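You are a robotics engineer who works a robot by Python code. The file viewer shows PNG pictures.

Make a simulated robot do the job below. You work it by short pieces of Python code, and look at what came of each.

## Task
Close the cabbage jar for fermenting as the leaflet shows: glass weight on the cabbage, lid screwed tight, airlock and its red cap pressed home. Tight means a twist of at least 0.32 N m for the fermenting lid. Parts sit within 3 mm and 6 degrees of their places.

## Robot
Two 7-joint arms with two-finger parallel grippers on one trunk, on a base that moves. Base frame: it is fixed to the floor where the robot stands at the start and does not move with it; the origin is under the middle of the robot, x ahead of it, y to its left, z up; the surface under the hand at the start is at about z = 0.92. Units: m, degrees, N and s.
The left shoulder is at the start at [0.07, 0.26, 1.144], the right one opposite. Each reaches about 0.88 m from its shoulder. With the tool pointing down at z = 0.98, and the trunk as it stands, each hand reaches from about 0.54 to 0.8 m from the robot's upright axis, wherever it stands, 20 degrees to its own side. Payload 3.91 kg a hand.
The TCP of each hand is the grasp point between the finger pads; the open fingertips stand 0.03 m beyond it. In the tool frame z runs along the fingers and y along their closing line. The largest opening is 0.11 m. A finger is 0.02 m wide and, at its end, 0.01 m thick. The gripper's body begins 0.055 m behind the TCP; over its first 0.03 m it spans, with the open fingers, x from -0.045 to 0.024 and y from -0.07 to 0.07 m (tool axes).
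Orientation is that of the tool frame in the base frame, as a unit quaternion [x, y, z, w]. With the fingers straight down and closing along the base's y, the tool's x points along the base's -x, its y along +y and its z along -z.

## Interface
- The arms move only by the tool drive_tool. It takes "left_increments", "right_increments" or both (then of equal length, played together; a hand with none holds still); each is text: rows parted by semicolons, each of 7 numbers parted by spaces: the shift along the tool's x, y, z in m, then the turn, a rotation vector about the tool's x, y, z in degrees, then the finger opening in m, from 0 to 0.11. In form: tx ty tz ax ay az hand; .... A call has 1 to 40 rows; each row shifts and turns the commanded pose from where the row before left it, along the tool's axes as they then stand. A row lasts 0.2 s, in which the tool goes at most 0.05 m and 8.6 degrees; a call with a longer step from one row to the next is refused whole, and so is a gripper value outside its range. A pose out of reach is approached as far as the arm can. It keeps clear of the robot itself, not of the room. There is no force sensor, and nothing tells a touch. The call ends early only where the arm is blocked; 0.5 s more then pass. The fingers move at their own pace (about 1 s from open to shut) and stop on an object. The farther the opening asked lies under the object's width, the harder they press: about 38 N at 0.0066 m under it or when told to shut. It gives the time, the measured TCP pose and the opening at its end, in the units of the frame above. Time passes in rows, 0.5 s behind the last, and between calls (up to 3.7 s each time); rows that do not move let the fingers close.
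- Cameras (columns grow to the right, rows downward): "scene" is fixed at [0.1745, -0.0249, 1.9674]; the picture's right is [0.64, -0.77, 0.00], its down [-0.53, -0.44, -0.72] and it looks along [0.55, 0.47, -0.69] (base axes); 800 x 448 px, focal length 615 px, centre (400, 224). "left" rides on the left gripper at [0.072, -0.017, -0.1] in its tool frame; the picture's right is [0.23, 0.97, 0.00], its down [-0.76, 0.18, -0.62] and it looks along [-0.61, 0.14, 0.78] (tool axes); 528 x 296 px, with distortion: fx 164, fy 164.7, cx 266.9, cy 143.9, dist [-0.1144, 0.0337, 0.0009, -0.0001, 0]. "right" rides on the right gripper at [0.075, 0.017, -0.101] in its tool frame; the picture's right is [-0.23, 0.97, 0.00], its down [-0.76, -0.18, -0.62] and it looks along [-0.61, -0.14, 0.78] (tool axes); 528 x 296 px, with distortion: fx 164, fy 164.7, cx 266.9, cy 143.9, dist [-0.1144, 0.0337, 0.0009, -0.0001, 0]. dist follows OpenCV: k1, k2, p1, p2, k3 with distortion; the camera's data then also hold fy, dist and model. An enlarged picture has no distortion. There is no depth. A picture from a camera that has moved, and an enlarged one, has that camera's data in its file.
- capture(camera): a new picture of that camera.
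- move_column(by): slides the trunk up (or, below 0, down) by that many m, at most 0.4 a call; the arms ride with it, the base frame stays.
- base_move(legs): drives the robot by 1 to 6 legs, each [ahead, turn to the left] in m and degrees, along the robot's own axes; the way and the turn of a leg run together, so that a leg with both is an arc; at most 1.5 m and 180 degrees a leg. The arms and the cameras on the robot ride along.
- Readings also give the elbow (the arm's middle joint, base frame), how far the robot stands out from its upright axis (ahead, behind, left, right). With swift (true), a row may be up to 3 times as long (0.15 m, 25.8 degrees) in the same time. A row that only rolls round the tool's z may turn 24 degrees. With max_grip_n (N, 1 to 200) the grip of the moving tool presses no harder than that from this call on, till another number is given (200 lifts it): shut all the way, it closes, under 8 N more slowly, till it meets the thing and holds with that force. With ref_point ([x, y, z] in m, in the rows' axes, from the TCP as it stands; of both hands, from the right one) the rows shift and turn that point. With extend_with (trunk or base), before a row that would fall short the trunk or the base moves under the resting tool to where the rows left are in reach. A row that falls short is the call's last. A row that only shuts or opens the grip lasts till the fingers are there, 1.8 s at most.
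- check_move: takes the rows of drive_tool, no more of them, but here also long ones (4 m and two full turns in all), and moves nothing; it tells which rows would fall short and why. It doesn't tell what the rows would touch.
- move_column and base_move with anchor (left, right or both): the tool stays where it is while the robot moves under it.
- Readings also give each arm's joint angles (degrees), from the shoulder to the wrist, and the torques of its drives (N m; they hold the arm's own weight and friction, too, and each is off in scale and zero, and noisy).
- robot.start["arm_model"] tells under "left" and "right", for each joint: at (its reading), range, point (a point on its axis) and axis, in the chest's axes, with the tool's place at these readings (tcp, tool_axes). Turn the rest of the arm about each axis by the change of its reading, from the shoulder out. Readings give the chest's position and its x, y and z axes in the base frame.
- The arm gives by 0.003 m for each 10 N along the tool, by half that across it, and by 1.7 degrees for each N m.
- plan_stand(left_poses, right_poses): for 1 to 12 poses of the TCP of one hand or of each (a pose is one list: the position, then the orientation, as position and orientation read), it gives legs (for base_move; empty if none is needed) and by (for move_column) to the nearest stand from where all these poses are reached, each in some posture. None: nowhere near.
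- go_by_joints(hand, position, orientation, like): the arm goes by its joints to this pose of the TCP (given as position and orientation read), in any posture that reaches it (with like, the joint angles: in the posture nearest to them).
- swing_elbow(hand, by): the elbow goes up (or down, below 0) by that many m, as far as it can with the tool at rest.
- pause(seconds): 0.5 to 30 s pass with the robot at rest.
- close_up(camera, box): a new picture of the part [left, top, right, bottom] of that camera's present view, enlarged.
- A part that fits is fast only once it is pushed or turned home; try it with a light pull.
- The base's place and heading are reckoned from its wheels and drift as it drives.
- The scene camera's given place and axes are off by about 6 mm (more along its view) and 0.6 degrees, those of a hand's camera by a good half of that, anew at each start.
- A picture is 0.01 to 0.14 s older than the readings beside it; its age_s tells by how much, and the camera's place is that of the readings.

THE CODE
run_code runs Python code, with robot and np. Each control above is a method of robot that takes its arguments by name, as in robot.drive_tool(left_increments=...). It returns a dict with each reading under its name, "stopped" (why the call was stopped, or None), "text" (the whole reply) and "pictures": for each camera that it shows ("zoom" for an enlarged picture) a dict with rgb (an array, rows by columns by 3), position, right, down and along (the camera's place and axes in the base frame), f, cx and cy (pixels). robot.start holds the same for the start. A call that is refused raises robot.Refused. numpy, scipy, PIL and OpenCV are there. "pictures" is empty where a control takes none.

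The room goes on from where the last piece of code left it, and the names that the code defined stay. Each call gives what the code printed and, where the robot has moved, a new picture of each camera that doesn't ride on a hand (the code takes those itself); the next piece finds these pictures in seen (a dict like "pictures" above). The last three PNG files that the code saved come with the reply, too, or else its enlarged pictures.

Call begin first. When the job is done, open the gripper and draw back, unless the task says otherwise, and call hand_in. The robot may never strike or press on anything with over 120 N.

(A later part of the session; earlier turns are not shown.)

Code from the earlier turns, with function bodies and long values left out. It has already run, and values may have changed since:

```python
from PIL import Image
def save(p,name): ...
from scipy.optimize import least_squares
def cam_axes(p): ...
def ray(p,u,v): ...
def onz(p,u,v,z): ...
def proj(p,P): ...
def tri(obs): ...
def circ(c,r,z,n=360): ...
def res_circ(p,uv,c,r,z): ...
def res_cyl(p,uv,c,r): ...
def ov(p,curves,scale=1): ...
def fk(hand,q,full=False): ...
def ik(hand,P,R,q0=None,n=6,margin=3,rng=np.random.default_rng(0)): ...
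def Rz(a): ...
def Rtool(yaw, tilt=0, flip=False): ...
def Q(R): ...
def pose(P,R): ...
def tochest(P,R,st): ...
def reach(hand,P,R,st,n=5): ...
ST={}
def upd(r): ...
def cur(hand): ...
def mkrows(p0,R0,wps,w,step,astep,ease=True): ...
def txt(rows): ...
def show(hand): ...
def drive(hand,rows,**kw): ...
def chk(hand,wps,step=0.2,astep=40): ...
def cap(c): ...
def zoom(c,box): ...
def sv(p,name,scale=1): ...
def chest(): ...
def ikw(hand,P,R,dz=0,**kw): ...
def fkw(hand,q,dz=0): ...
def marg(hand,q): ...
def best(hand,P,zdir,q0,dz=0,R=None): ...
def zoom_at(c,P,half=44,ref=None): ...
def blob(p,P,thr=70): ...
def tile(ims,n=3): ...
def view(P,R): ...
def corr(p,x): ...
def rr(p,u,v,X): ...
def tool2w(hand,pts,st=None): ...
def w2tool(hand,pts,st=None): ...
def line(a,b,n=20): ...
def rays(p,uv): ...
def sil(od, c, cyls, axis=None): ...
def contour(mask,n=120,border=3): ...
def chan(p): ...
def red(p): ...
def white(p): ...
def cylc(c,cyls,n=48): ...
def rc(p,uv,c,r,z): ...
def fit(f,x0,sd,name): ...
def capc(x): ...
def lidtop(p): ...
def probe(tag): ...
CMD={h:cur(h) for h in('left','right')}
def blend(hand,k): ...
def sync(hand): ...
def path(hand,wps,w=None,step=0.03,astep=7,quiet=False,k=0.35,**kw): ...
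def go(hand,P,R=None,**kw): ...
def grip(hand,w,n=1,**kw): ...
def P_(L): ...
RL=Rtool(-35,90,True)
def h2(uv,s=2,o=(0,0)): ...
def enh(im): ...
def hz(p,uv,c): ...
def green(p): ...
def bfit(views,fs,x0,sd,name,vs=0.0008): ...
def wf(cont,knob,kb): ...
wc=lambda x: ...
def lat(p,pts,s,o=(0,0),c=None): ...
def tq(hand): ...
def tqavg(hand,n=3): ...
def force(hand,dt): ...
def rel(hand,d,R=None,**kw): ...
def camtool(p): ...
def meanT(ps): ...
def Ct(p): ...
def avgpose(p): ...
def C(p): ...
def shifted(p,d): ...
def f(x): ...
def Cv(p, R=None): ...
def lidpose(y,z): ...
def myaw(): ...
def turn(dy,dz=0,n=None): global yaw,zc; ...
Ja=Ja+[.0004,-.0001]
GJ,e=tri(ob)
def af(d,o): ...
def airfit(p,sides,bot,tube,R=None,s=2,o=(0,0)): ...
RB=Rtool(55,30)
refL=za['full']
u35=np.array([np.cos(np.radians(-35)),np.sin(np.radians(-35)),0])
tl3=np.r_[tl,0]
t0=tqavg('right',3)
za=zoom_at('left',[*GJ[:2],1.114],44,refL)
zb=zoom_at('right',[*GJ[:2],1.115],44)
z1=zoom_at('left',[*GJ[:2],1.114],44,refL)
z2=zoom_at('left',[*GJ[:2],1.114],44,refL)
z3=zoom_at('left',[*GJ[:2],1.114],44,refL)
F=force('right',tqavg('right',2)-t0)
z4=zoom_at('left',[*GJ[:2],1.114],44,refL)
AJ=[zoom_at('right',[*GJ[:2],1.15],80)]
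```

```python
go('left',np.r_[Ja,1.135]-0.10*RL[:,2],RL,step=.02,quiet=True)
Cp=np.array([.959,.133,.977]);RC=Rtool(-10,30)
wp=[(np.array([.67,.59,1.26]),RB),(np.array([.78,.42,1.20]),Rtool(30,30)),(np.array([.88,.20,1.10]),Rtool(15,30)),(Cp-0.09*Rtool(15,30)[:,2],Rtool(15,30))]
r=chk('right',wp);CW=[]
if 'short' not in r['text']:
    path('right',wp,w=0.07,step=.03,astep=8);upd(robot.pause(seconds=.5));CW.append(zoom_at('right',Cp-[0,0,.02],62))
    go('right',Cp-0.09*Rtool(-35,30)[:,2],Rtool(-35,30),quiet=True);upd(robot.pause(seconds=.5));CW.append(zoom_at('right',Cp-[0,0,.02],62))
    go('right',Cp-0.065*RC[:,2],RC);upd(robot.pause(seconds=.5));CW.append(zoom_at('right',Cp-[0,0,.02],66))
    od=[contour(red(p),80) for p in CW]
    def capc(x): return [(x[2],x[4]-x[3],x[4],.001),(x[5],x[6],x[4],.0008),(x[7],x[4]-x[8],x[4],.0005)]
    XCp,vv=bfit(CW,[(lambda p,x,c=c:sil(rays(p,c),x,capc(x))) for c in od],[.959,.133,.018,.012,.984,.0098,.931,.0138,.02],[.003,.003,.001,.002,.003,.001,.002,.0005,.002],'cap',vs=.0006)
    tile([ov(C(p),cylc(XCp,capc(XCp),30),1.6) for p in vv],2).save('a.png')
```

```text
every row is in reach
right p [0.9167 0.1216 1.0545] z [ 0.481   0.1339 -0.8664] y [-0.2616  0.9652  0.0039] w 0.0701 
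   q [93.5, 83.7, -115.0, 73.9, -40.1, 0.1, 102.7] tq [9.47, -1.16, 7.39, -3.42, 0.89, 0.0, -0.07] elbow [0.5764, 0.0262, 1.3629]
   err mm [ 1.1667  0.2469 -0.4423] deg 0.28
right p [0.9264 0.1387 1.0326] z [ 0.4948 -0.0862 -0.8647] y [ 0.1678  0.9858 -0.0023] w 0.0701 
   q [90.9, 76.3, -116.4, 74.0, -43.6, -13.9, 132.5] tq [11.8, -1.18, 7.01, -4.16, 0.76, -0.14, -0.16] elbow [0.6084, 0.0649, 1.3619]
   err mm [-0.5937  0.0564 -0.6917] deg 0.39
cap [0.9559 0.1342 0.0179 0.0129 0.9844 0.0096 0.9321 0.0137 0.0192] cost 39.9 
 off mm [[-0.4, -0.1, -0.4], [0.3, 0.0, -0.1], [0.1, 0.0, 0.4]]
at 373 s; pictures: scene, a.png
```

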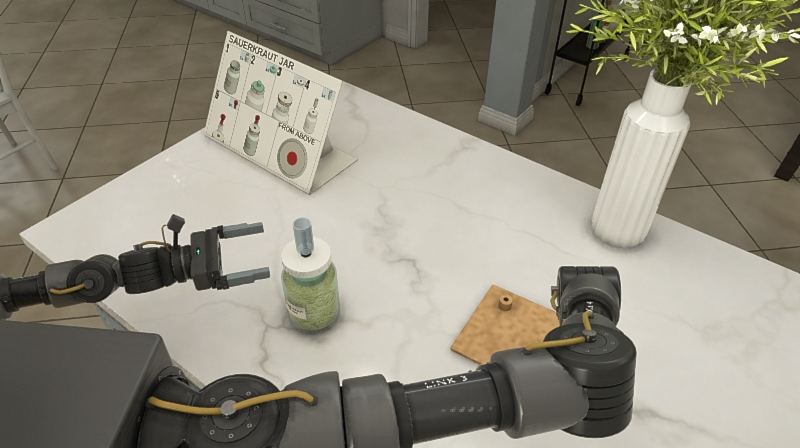

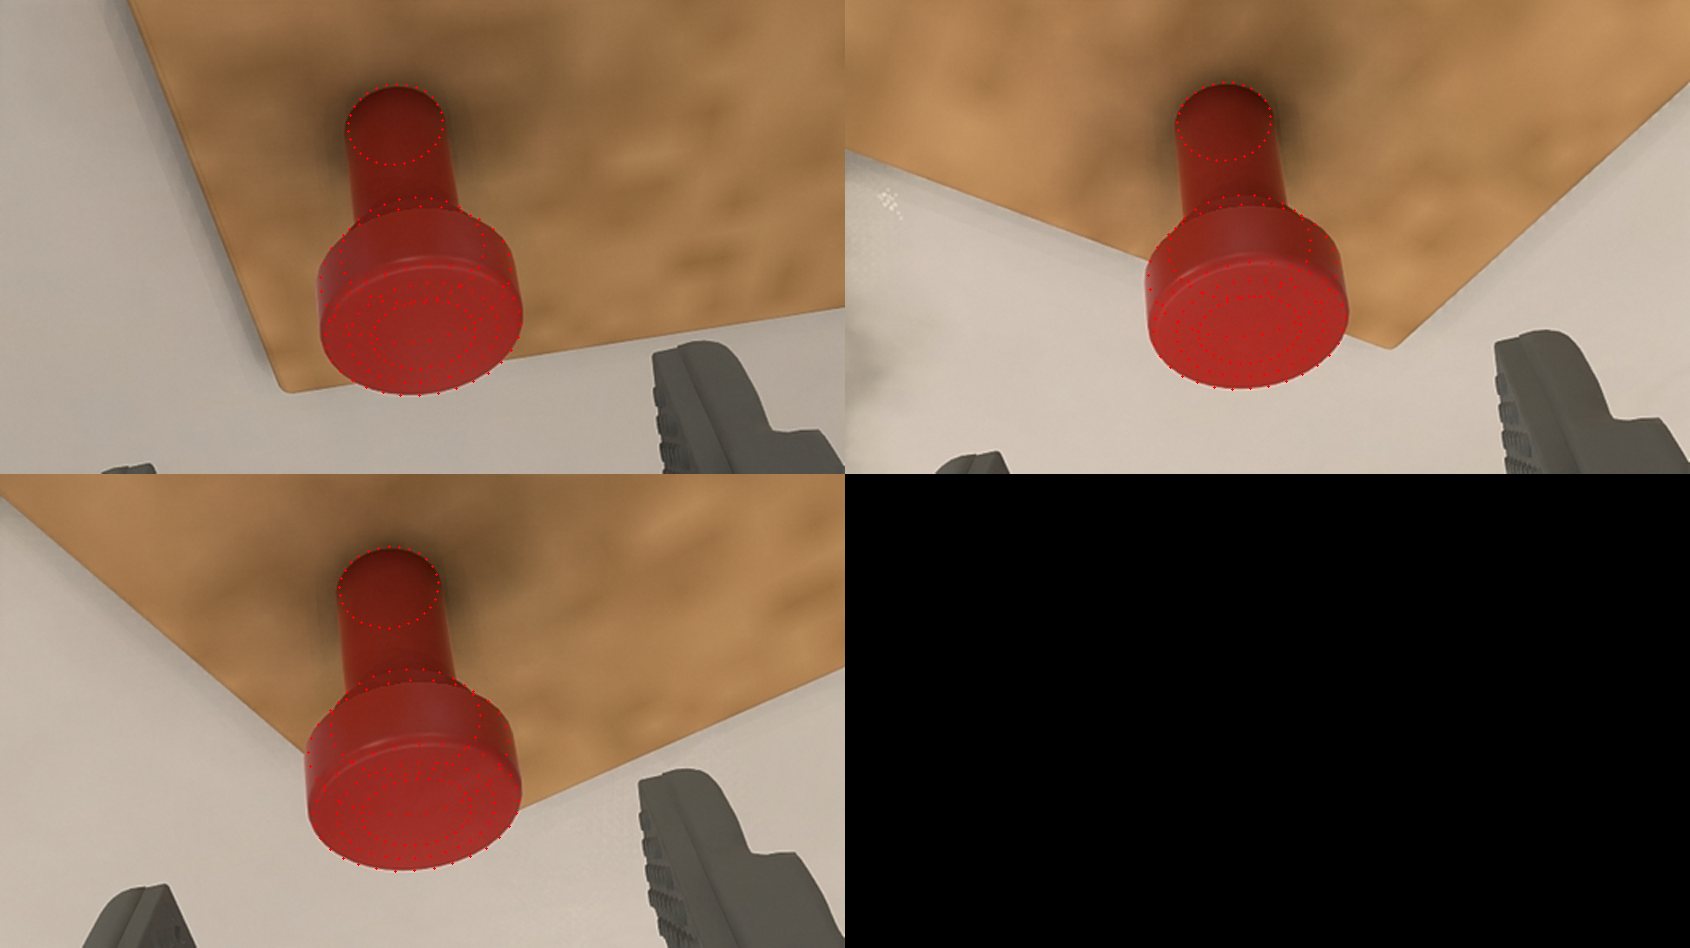

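```python
Cp=np.array([XCp[0],XCp[1],.978])
go('right',Cp-0.04*RC[:,2],RC,w=0.055,step=.01,quiet=True)
go('right',Cp-0.021*RC[:,2],RC,step=.006);upd(robot.pause(seconds=.7))
def capfit(p,R,tilt=False):
    q=Cv(p,R);c=contour(red(p),120);d=np.array([ray(q,u,v)[1] for u,v in c]);od=(q['position'],d)
    cy=lambda z:[(XCp[2],z+.0064-XCp[3],z+.0064,.001),(XCp[5],z-.0459,z+.0064,.0008),(XCp[7],z+.0064-XCp[8],z+.0064,.0005)]
    x0=0.021*R[:,2]
    if tilt: s=least_squares(lambda x:sil(od,x,cy(x[2]),[x[3],x[4],x[2]])*1000,np.r_[x0,0,0],loss='cauchy',f_scale=.2,x_scale=[.001]*3+[.02]*2)
    else: s=least_squares(lambda x:sil(od,x,cy(x[2]))*1000,x0,loss='cauchy',f_scale=.2,x_scale=.001)
    print('head centre - tcp',s.x[:3]*1000,'in tool',s.x[:3]@R*1000,'tilt',np.degrees(s.x[3:]),'med',np.median(abs(s.fun)))
    return s.x,ov(q,cylc(s.x,cy(s.x[2]),30),2)
za=zoom_at('right',Cp-[0,0,.02],75);x,im=capfit(za,RC);Image.fromarray(im).save('a.png')
```

```text
right p [0.9455 0.1352 0.9955] z [ 0.4929 -0.0857 -0.8658] y [0.173  0.9849 0.001 ] w 0.0552 
   q [86.5, 70.8, -121.6, 65.2, -35.6, -8.3, 134.3] tq [12.17, 0.93, 5.8, -3.77, 0.73, -0.21, -0.11] elbow [0.6242, 0.0922, 1.3453]
   err mm [-0.0985 -0.795  -0.6865] deg 0.07
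head centre - tcp [  9.4996  -1.6187 -18.763 ] in tool [ 1.0362  0.0554 21.0674] tilt [] med 0.10872944779138197
at 377 s; pictures: scene, a.png
```

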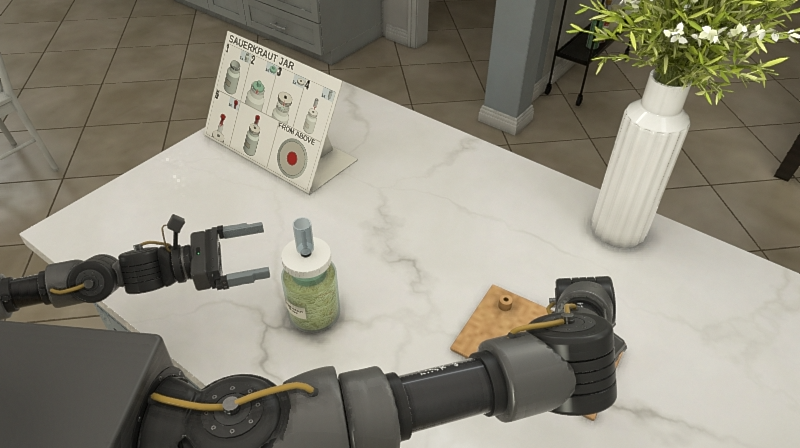

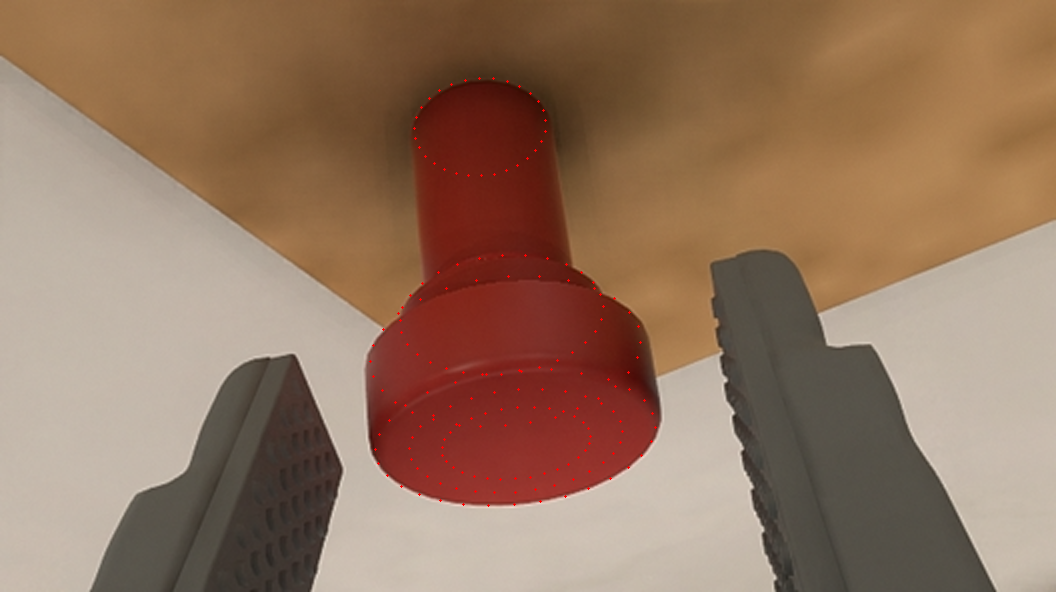

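```python
grip('right',0.042,1)
grip('right',0.0,max_grip_n=22);upd(robot.pause(seconds=.5))
rel('right',[0,0,.06],step=.01);upd(robot.pause(seconds=.5))
za=zoom_at('right',cur('right')[0]+0.021*RC[:,2]-[0,0,.02],75);xh,im=capfit(za,RC);capfit(za,RC,True);Image.fromarray(im).save('a.png')
```

```text
right width 0.0424
right width 0.0366
right p [0.9458 0.1347 1.0581] z [ 0.493  -0.0852 -0.8658] y [0.1711 0.9852 0.0005] w 0.0366 
   q [95.2, 74.8, -117.6, 69.6, -46.6, -10.9, 130.7] tq [11.09, -2.74, 6.68, -4.32, 0.83, -0.14, -0.11] elbow [0.6121, 0.0718, 1.369]
   err mm [ 0.236  -1.0167  2.1538] deg 0.13
head centre - tcp [  9.861   -1.7288 -19.5557] in tool [ 1.1078  0.0098 21.9415] tilt [] med 0.1334914114394839
head centre - tcp [  9.8171  -1.7395 -19.5479] in tool [ 1.1397 -0.0083 21.914 ] tilt [ 0.0733 -0.0982] med 0.13835464749251292
at 382 s; pictures: scene, a.png
```

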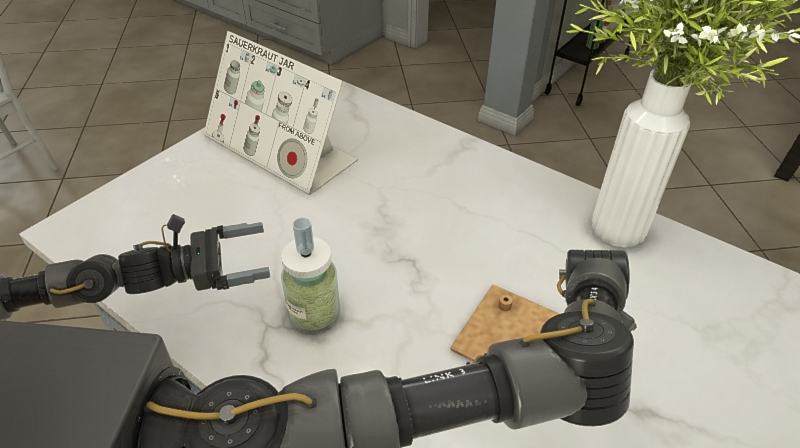

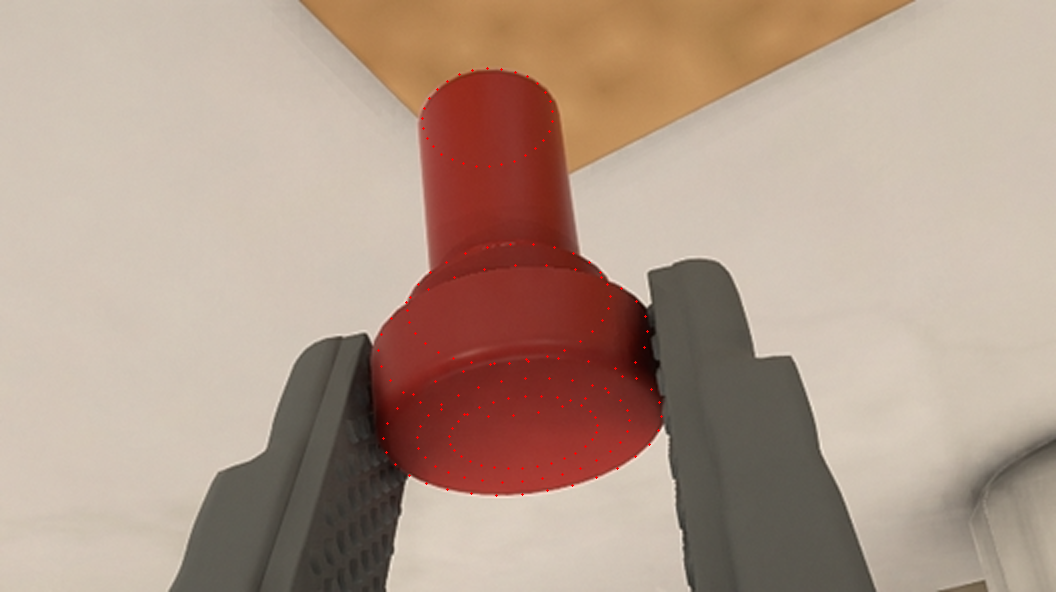

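```python
ht=xh@RC;PC=GJ[:2]-(RB@ht)[:2]
wp=[(np.array([.90,.20,1.13]),Rtool(5,30)),(np.array([.79,.43,1.26]),Rtool(30,30)),(np.array([*PC,1.285]),RB)]
r=chk('right',wp)
if 'short' not in r['text']:
    path('right',wp,step=.03,quiet=True)
    go('right',[*PC,1.257],RB,step=.008);upd(robot.pause(seconds=.7))
    za=zoom_at('left',[*GJ[:2],1.195],56);refL=za['full'];zb=zoom_at('right',[*GJ[:2],1.19],56)
    tile([ov(za,[],2.5),ov(zb,[],2.5)],1).save('a.png')
```

```text
every row is in reach
right p [0.6806 0.6362 1.2564] z [ 0.2916  0.4103 -0.8641] y [-0.8176  0.5758 -0.0025] w 0.0366 
   q [117.4, 35.4, -106.3, 113.9, -65.2, -5.6, 148.9] tq [17.44, -2.11, 7.33, -4.84, 0.55, -0.33, -0.14] elbow [0.6571, 0.299, 1.5112]
   err mm [ 0.3077  0.7344 -0.6   ] deg 0.31
at 389 s; pictures: scene, a.png
```

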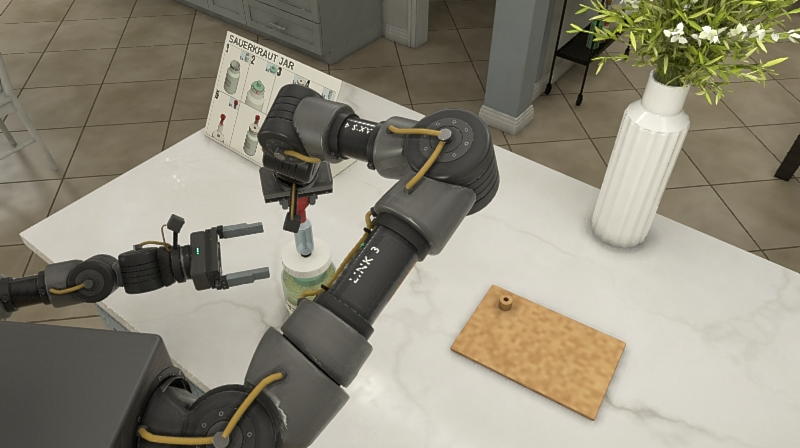

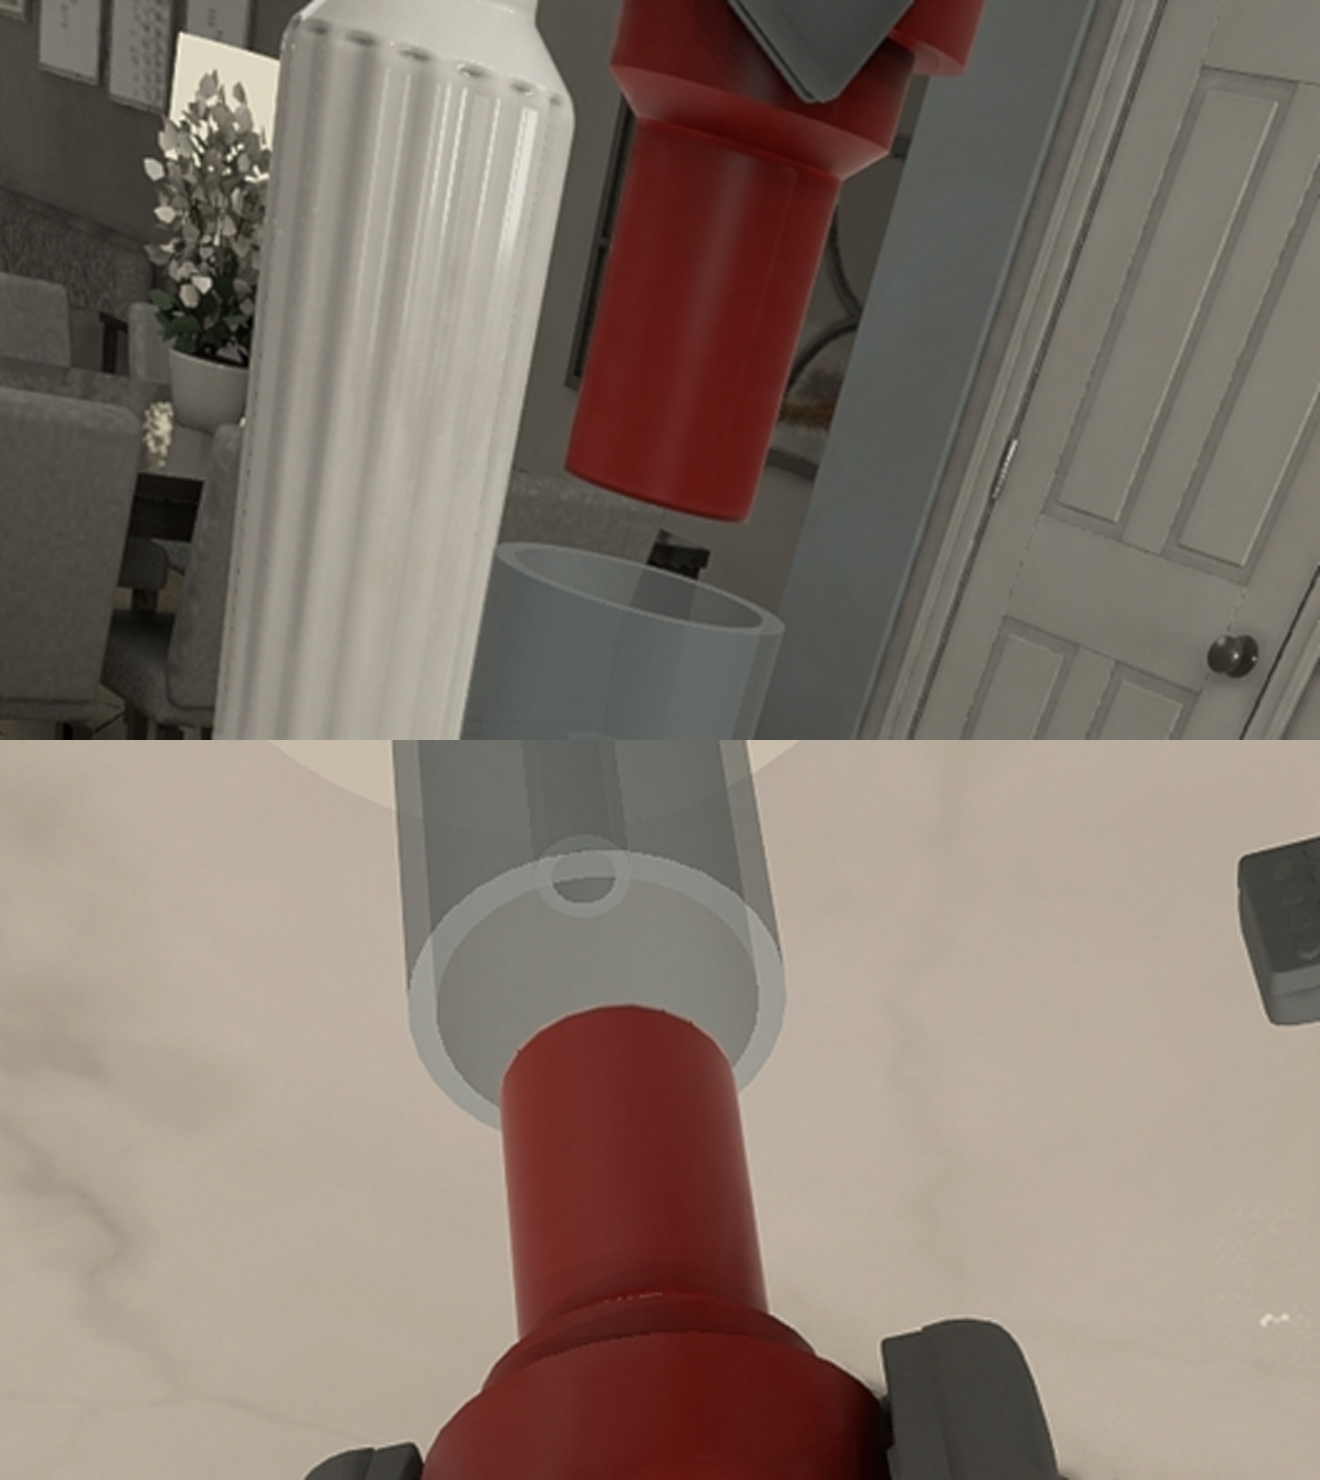

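```python
a=lat(za,[(565,466),(750,518),(637,122),(838,180),(611,66),(890,150)],2.5,c=GJ);b=lat(za,[(497,551),(784,628),(464,738),(757,738)],2.5,c=GJ);print(a,b)
e1=b[:2,0].mean()-a[:2,0].mean()
a=lat(zb,[(501,1100),(518,1330),(737,1085),(767,1305)],2.5,(0,740),c=GJ);b=lat(zb,[(408,1000),(393,745),(786,985),(751,745)],2.5,(0,740),c=GJ);print(a,b)
e2=b[[0,2],0].mean()-a[[0,2],0].mean();print(e1,e2)
rel('right',e1*tl3+e2*u35+[0,0,-.006],step=.003,quiet=True)
rel('right',[0,0,-.012],step=.003);upd(robot.pause(seconds=.7))
za=zoom_at('left',[*GJ[:2],1.185],56,refL);zb=zoom_at('right',[*GJ[:2],1.185],56)
tile([ov(za,[],2.5),ov(zb,[],2.5)],1).save('a.png')
```

```text
[[-0.0109  1.1918]
 [ 0.0096  1.1916]
 [-0.0105  1.2208]
 [ 0.0097  1.2207]
 [-0.0139  1.2242]
 [ 0.0138  1.2239]] [[-0.0164  1.1825]
 [ 0.0164  1.1824]
 [-0.0164  1.1629]
 [ 0.0168  1.1708]]
[[ 0.0098  1.192 ]
 [ 0.01    1.2164]
 [-0.011   1.1932]
 [-0.0108  1.2167]] [[ 0.0173  1.1812]
 [ 0.0173  1.1491]
 [-0.0165  1.1837]
 [-0.0169  1.1537]]
0.0006110467896688837 0.0009649602449950797
right p [0.6797 0.6343 1.2403] z [ 0.2916  0.4107 -0.8639] y [-0.8181  0.5751 -0.0028] w 0.0366 
   q [115.5, 35.7, -106.6, 114.4, -64.4, -7.6, 148.7] tq [17.28, -2.73, 7.27, -4.83, 0.58, -0.29, -0.08] elbow [0.6602, 0.2977, 1.5041]
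   err mm [-1.1399 -0.3686  1.51  ] deg 0.21
at 392 s; pictures: scene, a.png
```

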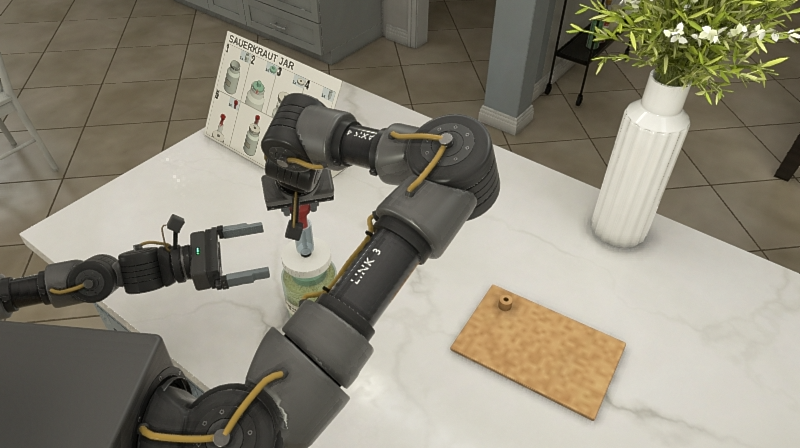

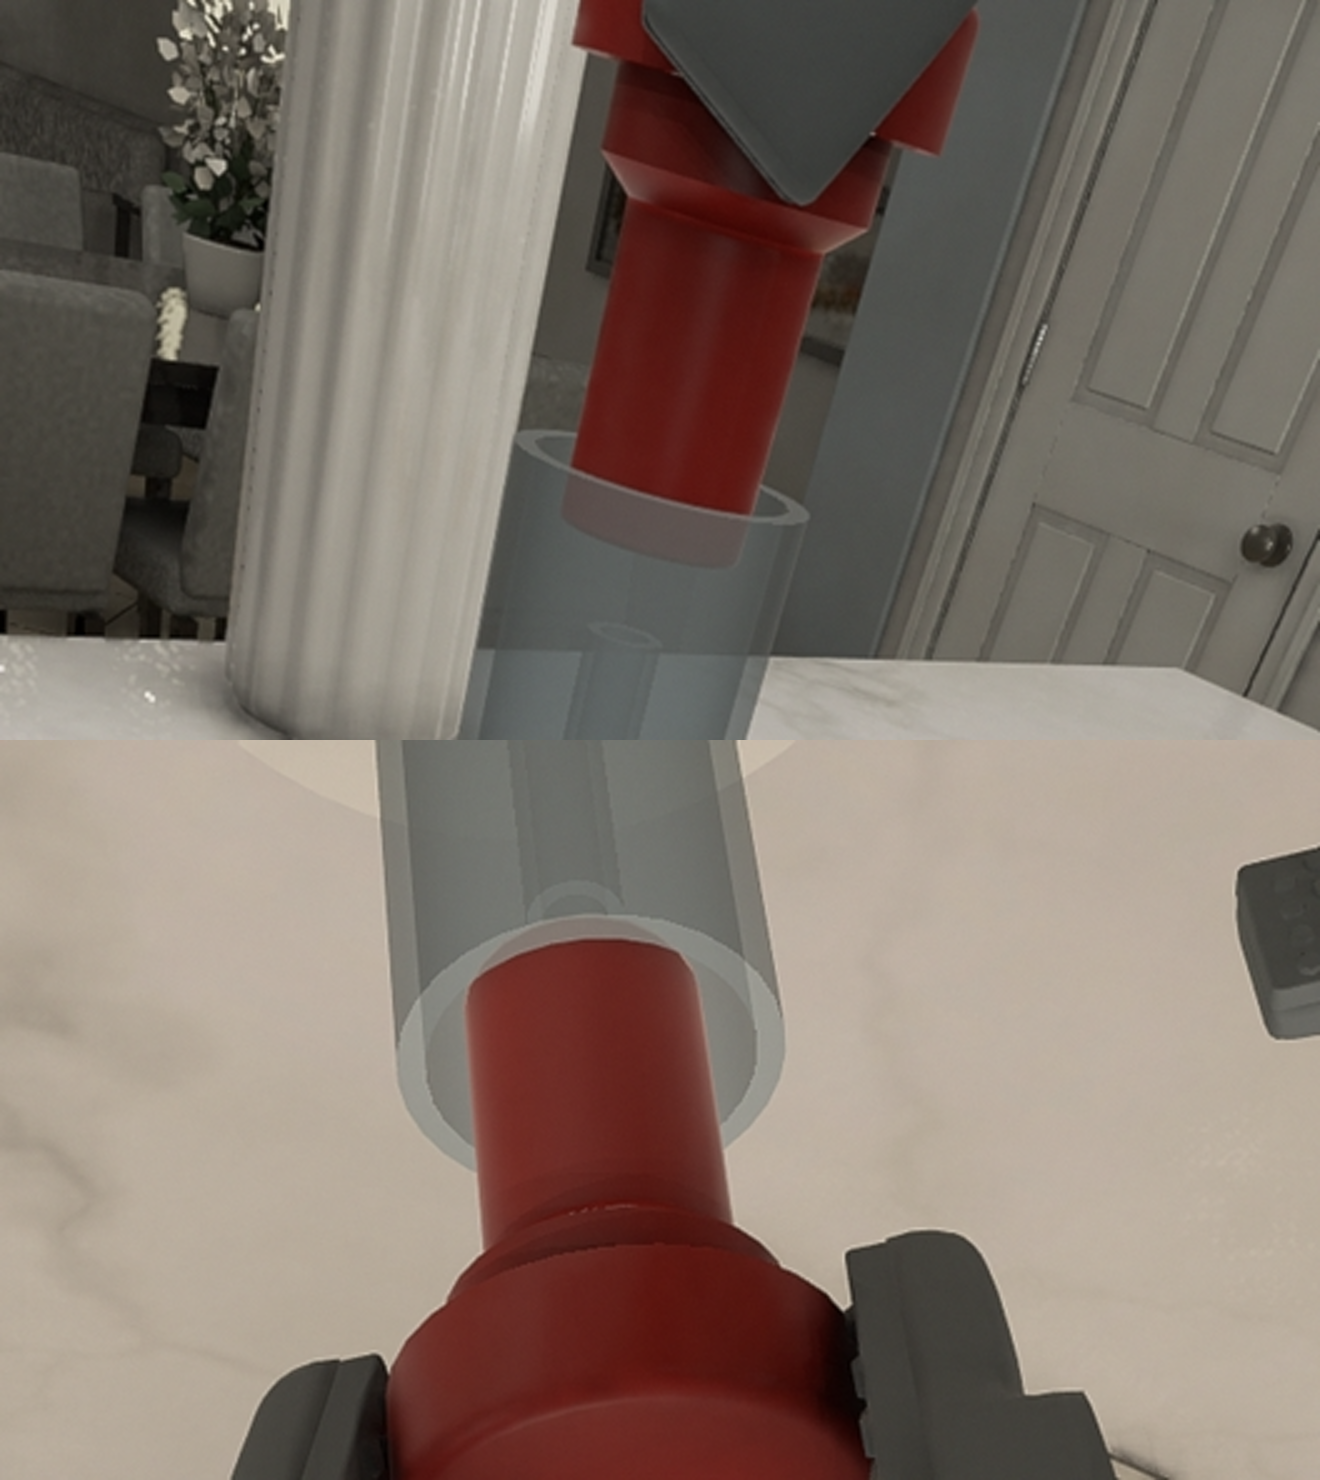

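```python
print(lat(za,[(573,45),(940,154)],2.5,c=GJ))
t0=tqavg('right',3)
for i in range(20):
    rel('right',[0,0,-.004 if i<4 else -.002],quiet=True,step=.002);F=force('right',tqavg('right',2)-t0);print('%.4f'%CMD['right'][0][2],cur('right')[0],np.round(F,1))
    if F[2]<-6 or np.hypot(*F[:2])>4:break
za=zoom_at('left',[*GJ[:2],1.18],44,refL);zb=zoom_at('right',[*GJ[:2],1.175],56)
tile([ov(za,[],2.5),ov(zb,[],2.5)],1).save('a.png')
```

```text
[[-0.0176  1.2159]
 [ 0.0192  1.2154]]
1.2348 [0.6796 0.6345 1.2357] [ 0.1 -0.   0. ]
1.2308 [0.6805 0.6352 1.2317] [ 0.5  1.  -1.4]
1.2268 [0.6799 0.6359 1.2269] [ 0.3  0.8 -1.3]
1.2228 [0.6807 0.6335 1.2224] [ 0.4  1.  -1.3]
1.2208 [0.6816 0.6345 1.2228] [ 0.3  0.6 -1.3]
1.2188 [0.6802 0.6344 1.2195] [-0.2 -0.2  0.5]
1.2168 [0.6805 0.6337 1.2171] [-0.1  0.2 -0.4]
1.2148 [0.679  0.6347 1.2164] [ 0.1  0.5 -0.7]
1.2128 [0.6804 0.6345 1.2135] [ 0.1 -0.2 -1.5]
1.2108 [0.6807 0.6356 1.2128] [ 0.5 -0.2  0.1]
1.2088 [0.6798 0.6349 1.209 ] [ 0.3  0.4 -0.9]
1.2068 [0.68   0.6347 1.2084] [ 0.4  0.6 -0.9]
1.2048 [0.6806 0.6334 1.2071] [ 0.   0.2 -2.6]
1.2028 [0.6804 0.6334 1.207 ] [-1.5 -0.3 -5.7]
1.2008 [0.6802 0.6334 1.2069] [-1.7  0.2 -9.4]
at 410 s; pictures: scene, a.png
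```

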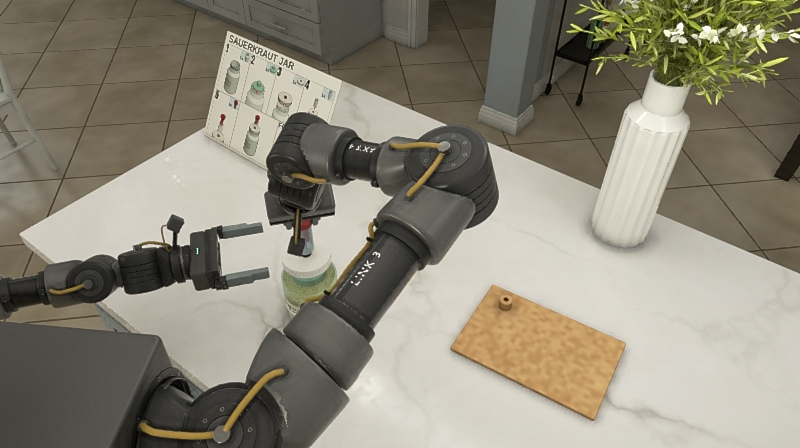

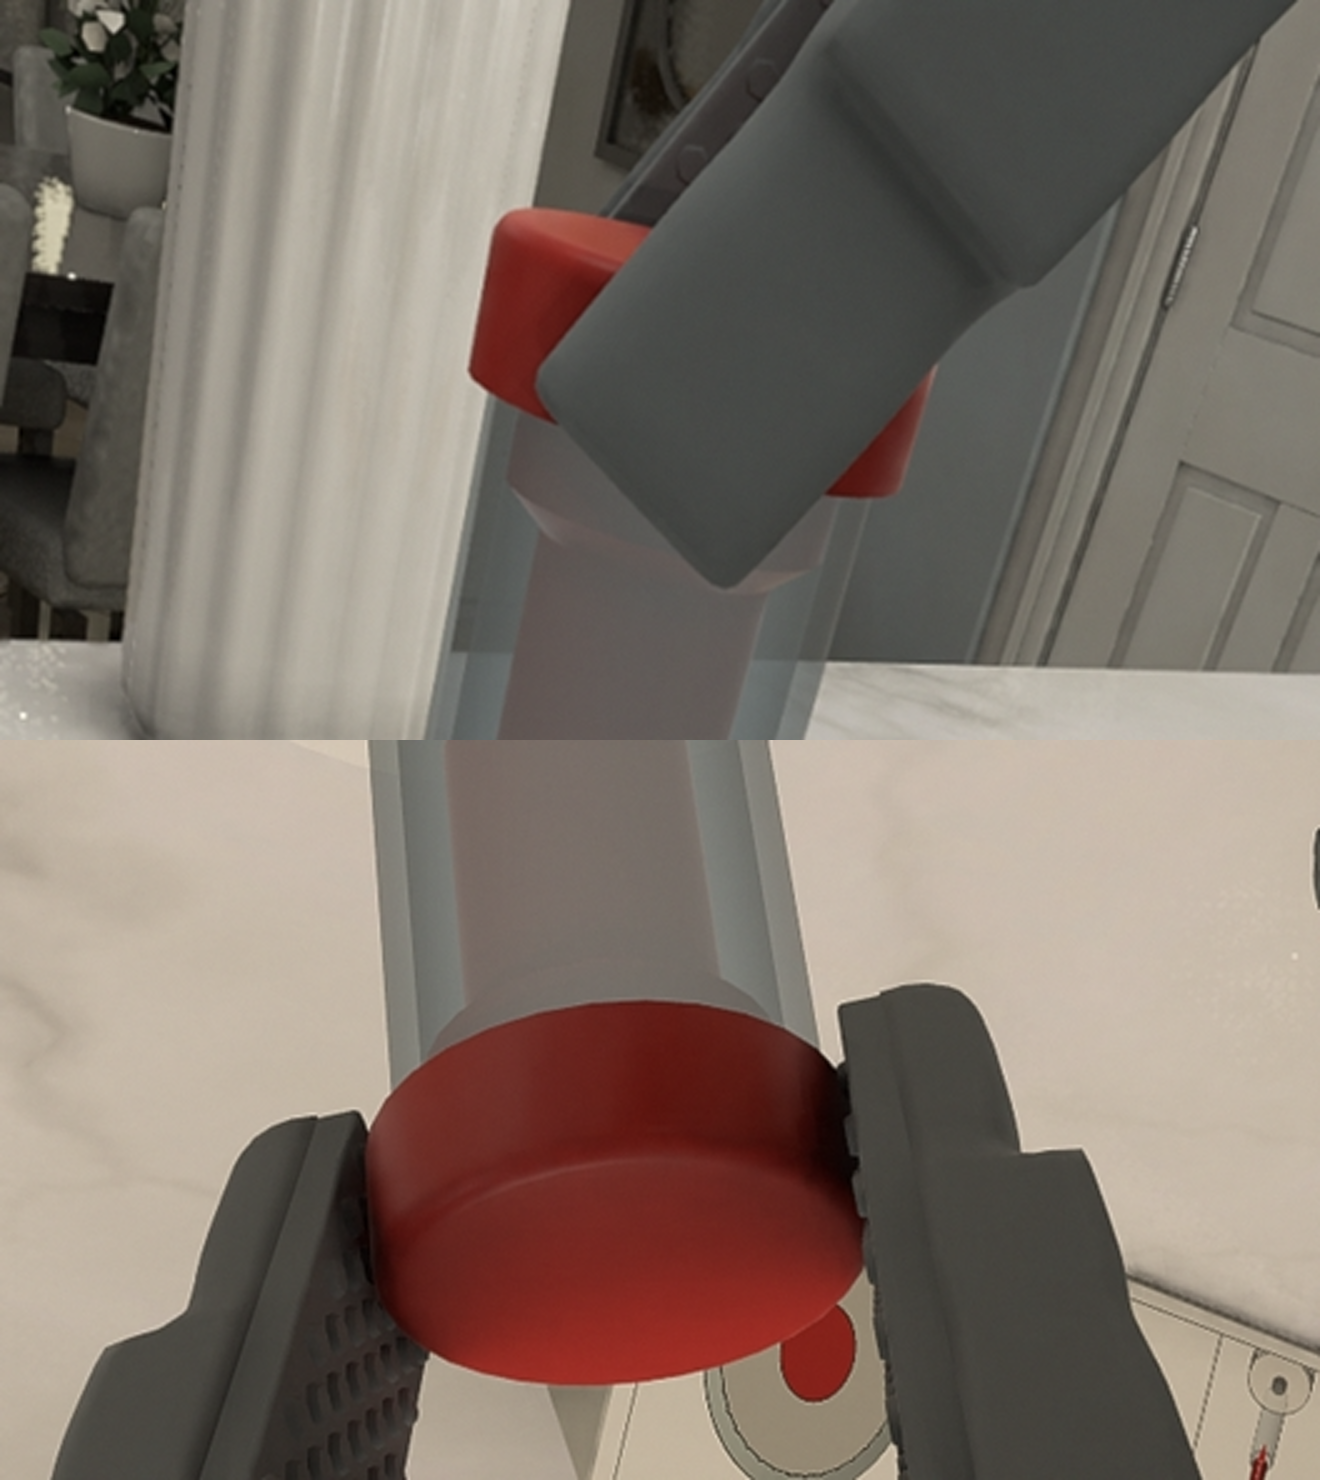

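```python
grip('right',0.0,max_grip_n=32)
for i in range(4):
    rel('right',[0,0,-.002],quiet=True);F=force('right',tqavg('right',2)-t0);print('%.4f'%CMD['right'][0][2],cur('right')[0],np.round(F,1),ST['right_gripper_width'])
    if F[2]<-19 or np.hypot(*F[:2])>7:break
z1=zoom_at('left',[*GJ[:2],1.18],44,refL)
go('right',[*CMD['right'][0][:2],1.2055],quiet=True,k=0,step=.003);F=force('right',tqavg('right',2)-t0);print('%.4f'%CMD['right'][0][2],cur('right')[0],np.round(F,1))
z2=zoom_at('left',[*GJ[:2],1.18],44,refL)
for i in range(4):
    rel('right',[0,0,.001],quiet=True);F=force('right',tqavg('right',3)-t0);print('%.4f'%CMD['right'][0][2],cur('right')[0],np.round(F,1))
    if F[2]>5:break
z3=zoom_at('left',[*GJ[:2],1.18],44,refL)
tile([ov(p,[],3)[200:800,450:1250] for p in (za,z1,z2,z3)],2).save('a.png')
```

```text
right width 0.0367
1.1988 [0.6802 0.6334 1.2068] [ -1.9   0.6 -11.9] 0.0367
1.1968 [0.6801 0.6333 1.2068] [ -4.1  -0.7 -14.8] 0.0367
1.1948 [0.6796 0.6359 1.2062] [ -4.2  -0.4 -17.5] 0.0367
1.1928 [0.6796 0.6359 1.2061] [ -4.6   0.4 -21.5] 0.0367
1.2055 [0.6801 0.6363 1.2066] [-0.1 -0.3  0.3]
1.2065 [0.681  0.6358 1.2072] [0.9 0.  3.3]
1.2075 [0.681  0.6354 1.2097] [ 0.1  0.4 -0.6]
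1.2085 [0.679  0.6349 1.2098] [-0.1  0.4 -0.6]
1.2095 [0.6805 0.6348 1.2111] [-0.4 -0.1  0.2]
at 422 s; pictures: scene, a.png
```

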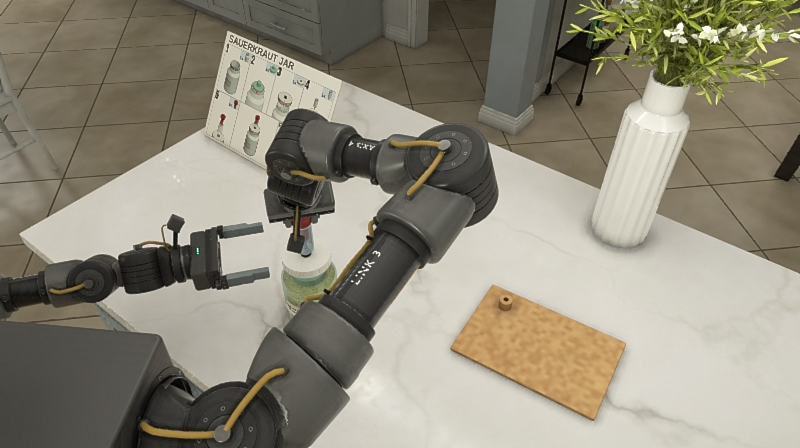

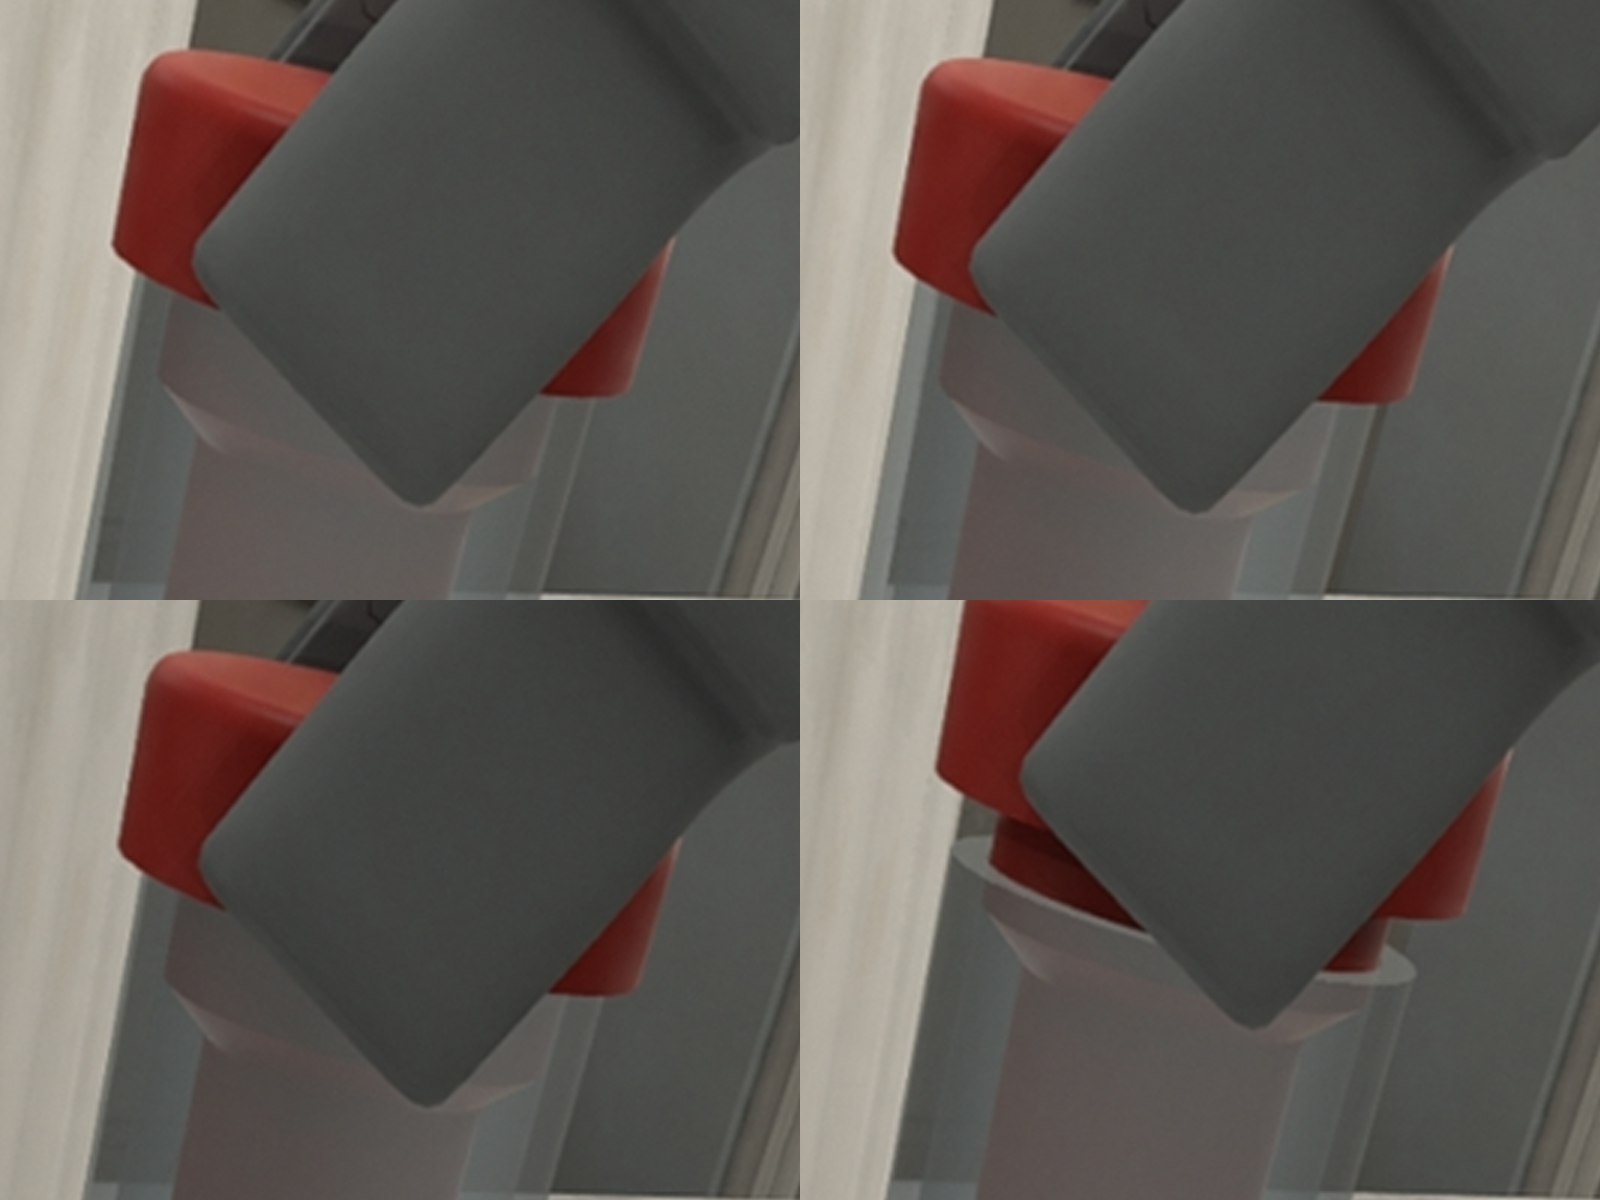

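```python
def capz():
    p=zoom_at('left',[*GJ[:2],1.18],44,refL);m=red(p);ys,xs=np.nonzero(m[:, :260]);return p,np.round([xs.mean(),ys.mean()],1),int(ys.min())
def stepz(z,n=3):
    go('right',[*CMD['right'][0][:2],z],quiet=True,k=0,step=.003);F=force('right',tqavg('right',n)-t0);p,c,top=capz();print('%.4f'%z,cur('right')[0],np.round(F,1),'cap px',c,top);return F,p
for z in (1.2075,1.2055,1.203,1.199,1.195,1.192,1.190):
    F,p1=stepz(z,2)
    if F[2]<-24 or np.hypot(*F[:2])>6:break
for z in (1.200,1.2045,1.2055,1.206):
    F,p2=stepz(z,4)
    if F[2]>2.2:break
tile([ov(p,[],3)[200:800,450:1250] for p in (p1,p2)],2).save('a.png')
```

```text
1.2075 [0.6803 0.6343 1.2085] [ 0.4 -0.2 -0.5] cap px [219.8 110.5] 74
1.2055 [0.6808 0.6355 1.2085] [ 0.8  0.8 -1.1] cap px [216.1 114.6] 83
1.2030 [0.6789 0.6341 1.2064] [-1.1 -0.1 -3.4] cap px [212.7 121.9] 91
1.1990 [0.6786 0.6339 1.2063] [ -2.7  -0.3 -11.4] cap px [210.  122.9] 92
1.1950 [0.6784 0.634  1.2062] [ -3.3  -0.  -15.9] cap px [207.2 124.2] 94
1.1920 [0.6798 0.6347 1.2071] [ -4.4   0.1 -22. ] cap px [204.2 125.8] 95
1.1900 [0.6797 0.6346 1.2068] [ -4.5  -1.3 -23.8] cap px [203.2 127.1] 97
1.2000 [0.6799 0.6348 1.2071] [-2.4 -1.6 -6.6] cap px [212.6 124.8] 94
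1.2045 [0.6798 0.6346 1.2075] [-1.6 -1.3 -0.7] cap px [218.8 122.8] 92
1.2055 [0.681  0.6356 1.2073] [-0.4 -0.3  0.3] cap px [217.7 117.5] 87
1.2060 [0.681  0.6356 1.2072] [-0.7 -0.6  0.7] cap px [217.6 118. ] 88
at 438 s; pictures: scene, a.png
```

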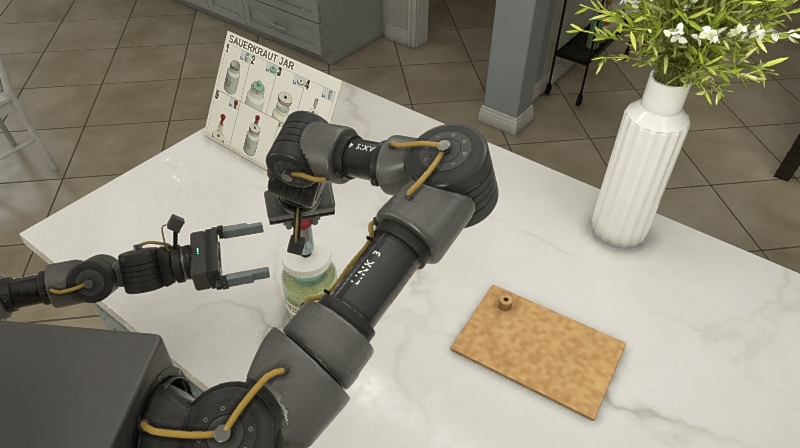

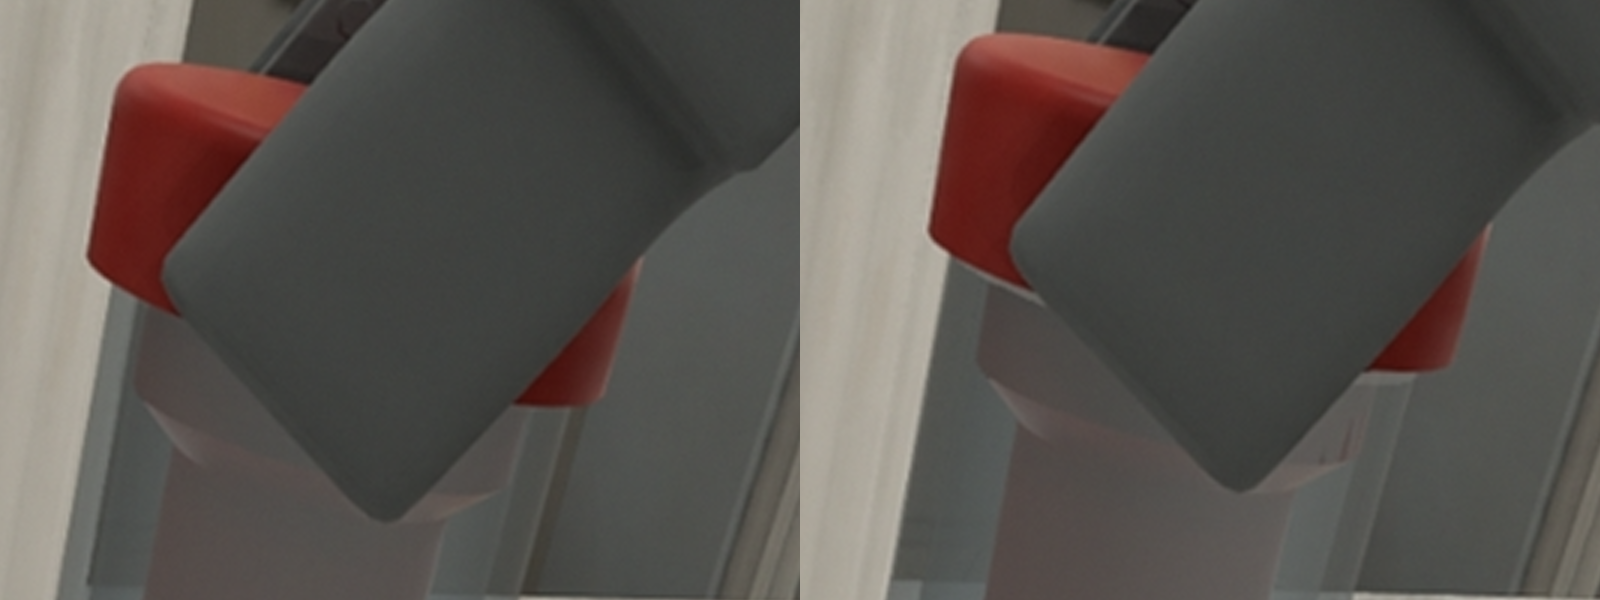

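```python
F,p1=stepz(1.201,2);F,p1=stepz(1.203,2)
grip('right',0.06,2);p2,c,top=capz();print(c,top)
rel('right',-0.04*RB[:,2]+[0,0,.02],step=.012,quiet=True);upd(robot.pause(seconds=.5))
RV=Rtool(55)
go('right',[*GJ[:2],1.265],RV,step=.012);upd(robot.pause(seconds=.5))
p3,c,top=capz();print(c,top);Pfree=p3
zb=zoom_at('right',[*GJ[:2],1.19],60)
tile([ov(p3,[],2.5),ov(zb,[],2.5)],1).save('a.png')
```

```text
1.2010 [0.6805 0.6356 1.2065] [-1.4 -0.4 -6.8] cap px [211.5 123.2] 93
1.2030 [0.6808 0.6355 1.2066] [-0.5 -1.6 -2.7] cap px [213.7 123.7] 93
right width 0.0596
[220.6 126. ] 92
right p [0.6844 0.6424 1.2674] z [-0.0018  0.0035 -1.    ] y [-0.8194  0.5732  0.0035] w 0.0596 
   q [122.8, 16.5, -121.1, 83.5, -73.0, 33.5, 133.3] tq [20.61, -0.46, 6.19, -5.64, -0.06, 0.12, -0.11] elbow [0.6133, 0.4061, 1.5579]
   err mm [-1.6265 -1.272   2.4   ] deg 0.23
[229.8 132.7] 92
at 446 s; pictures: scene, a.png
```

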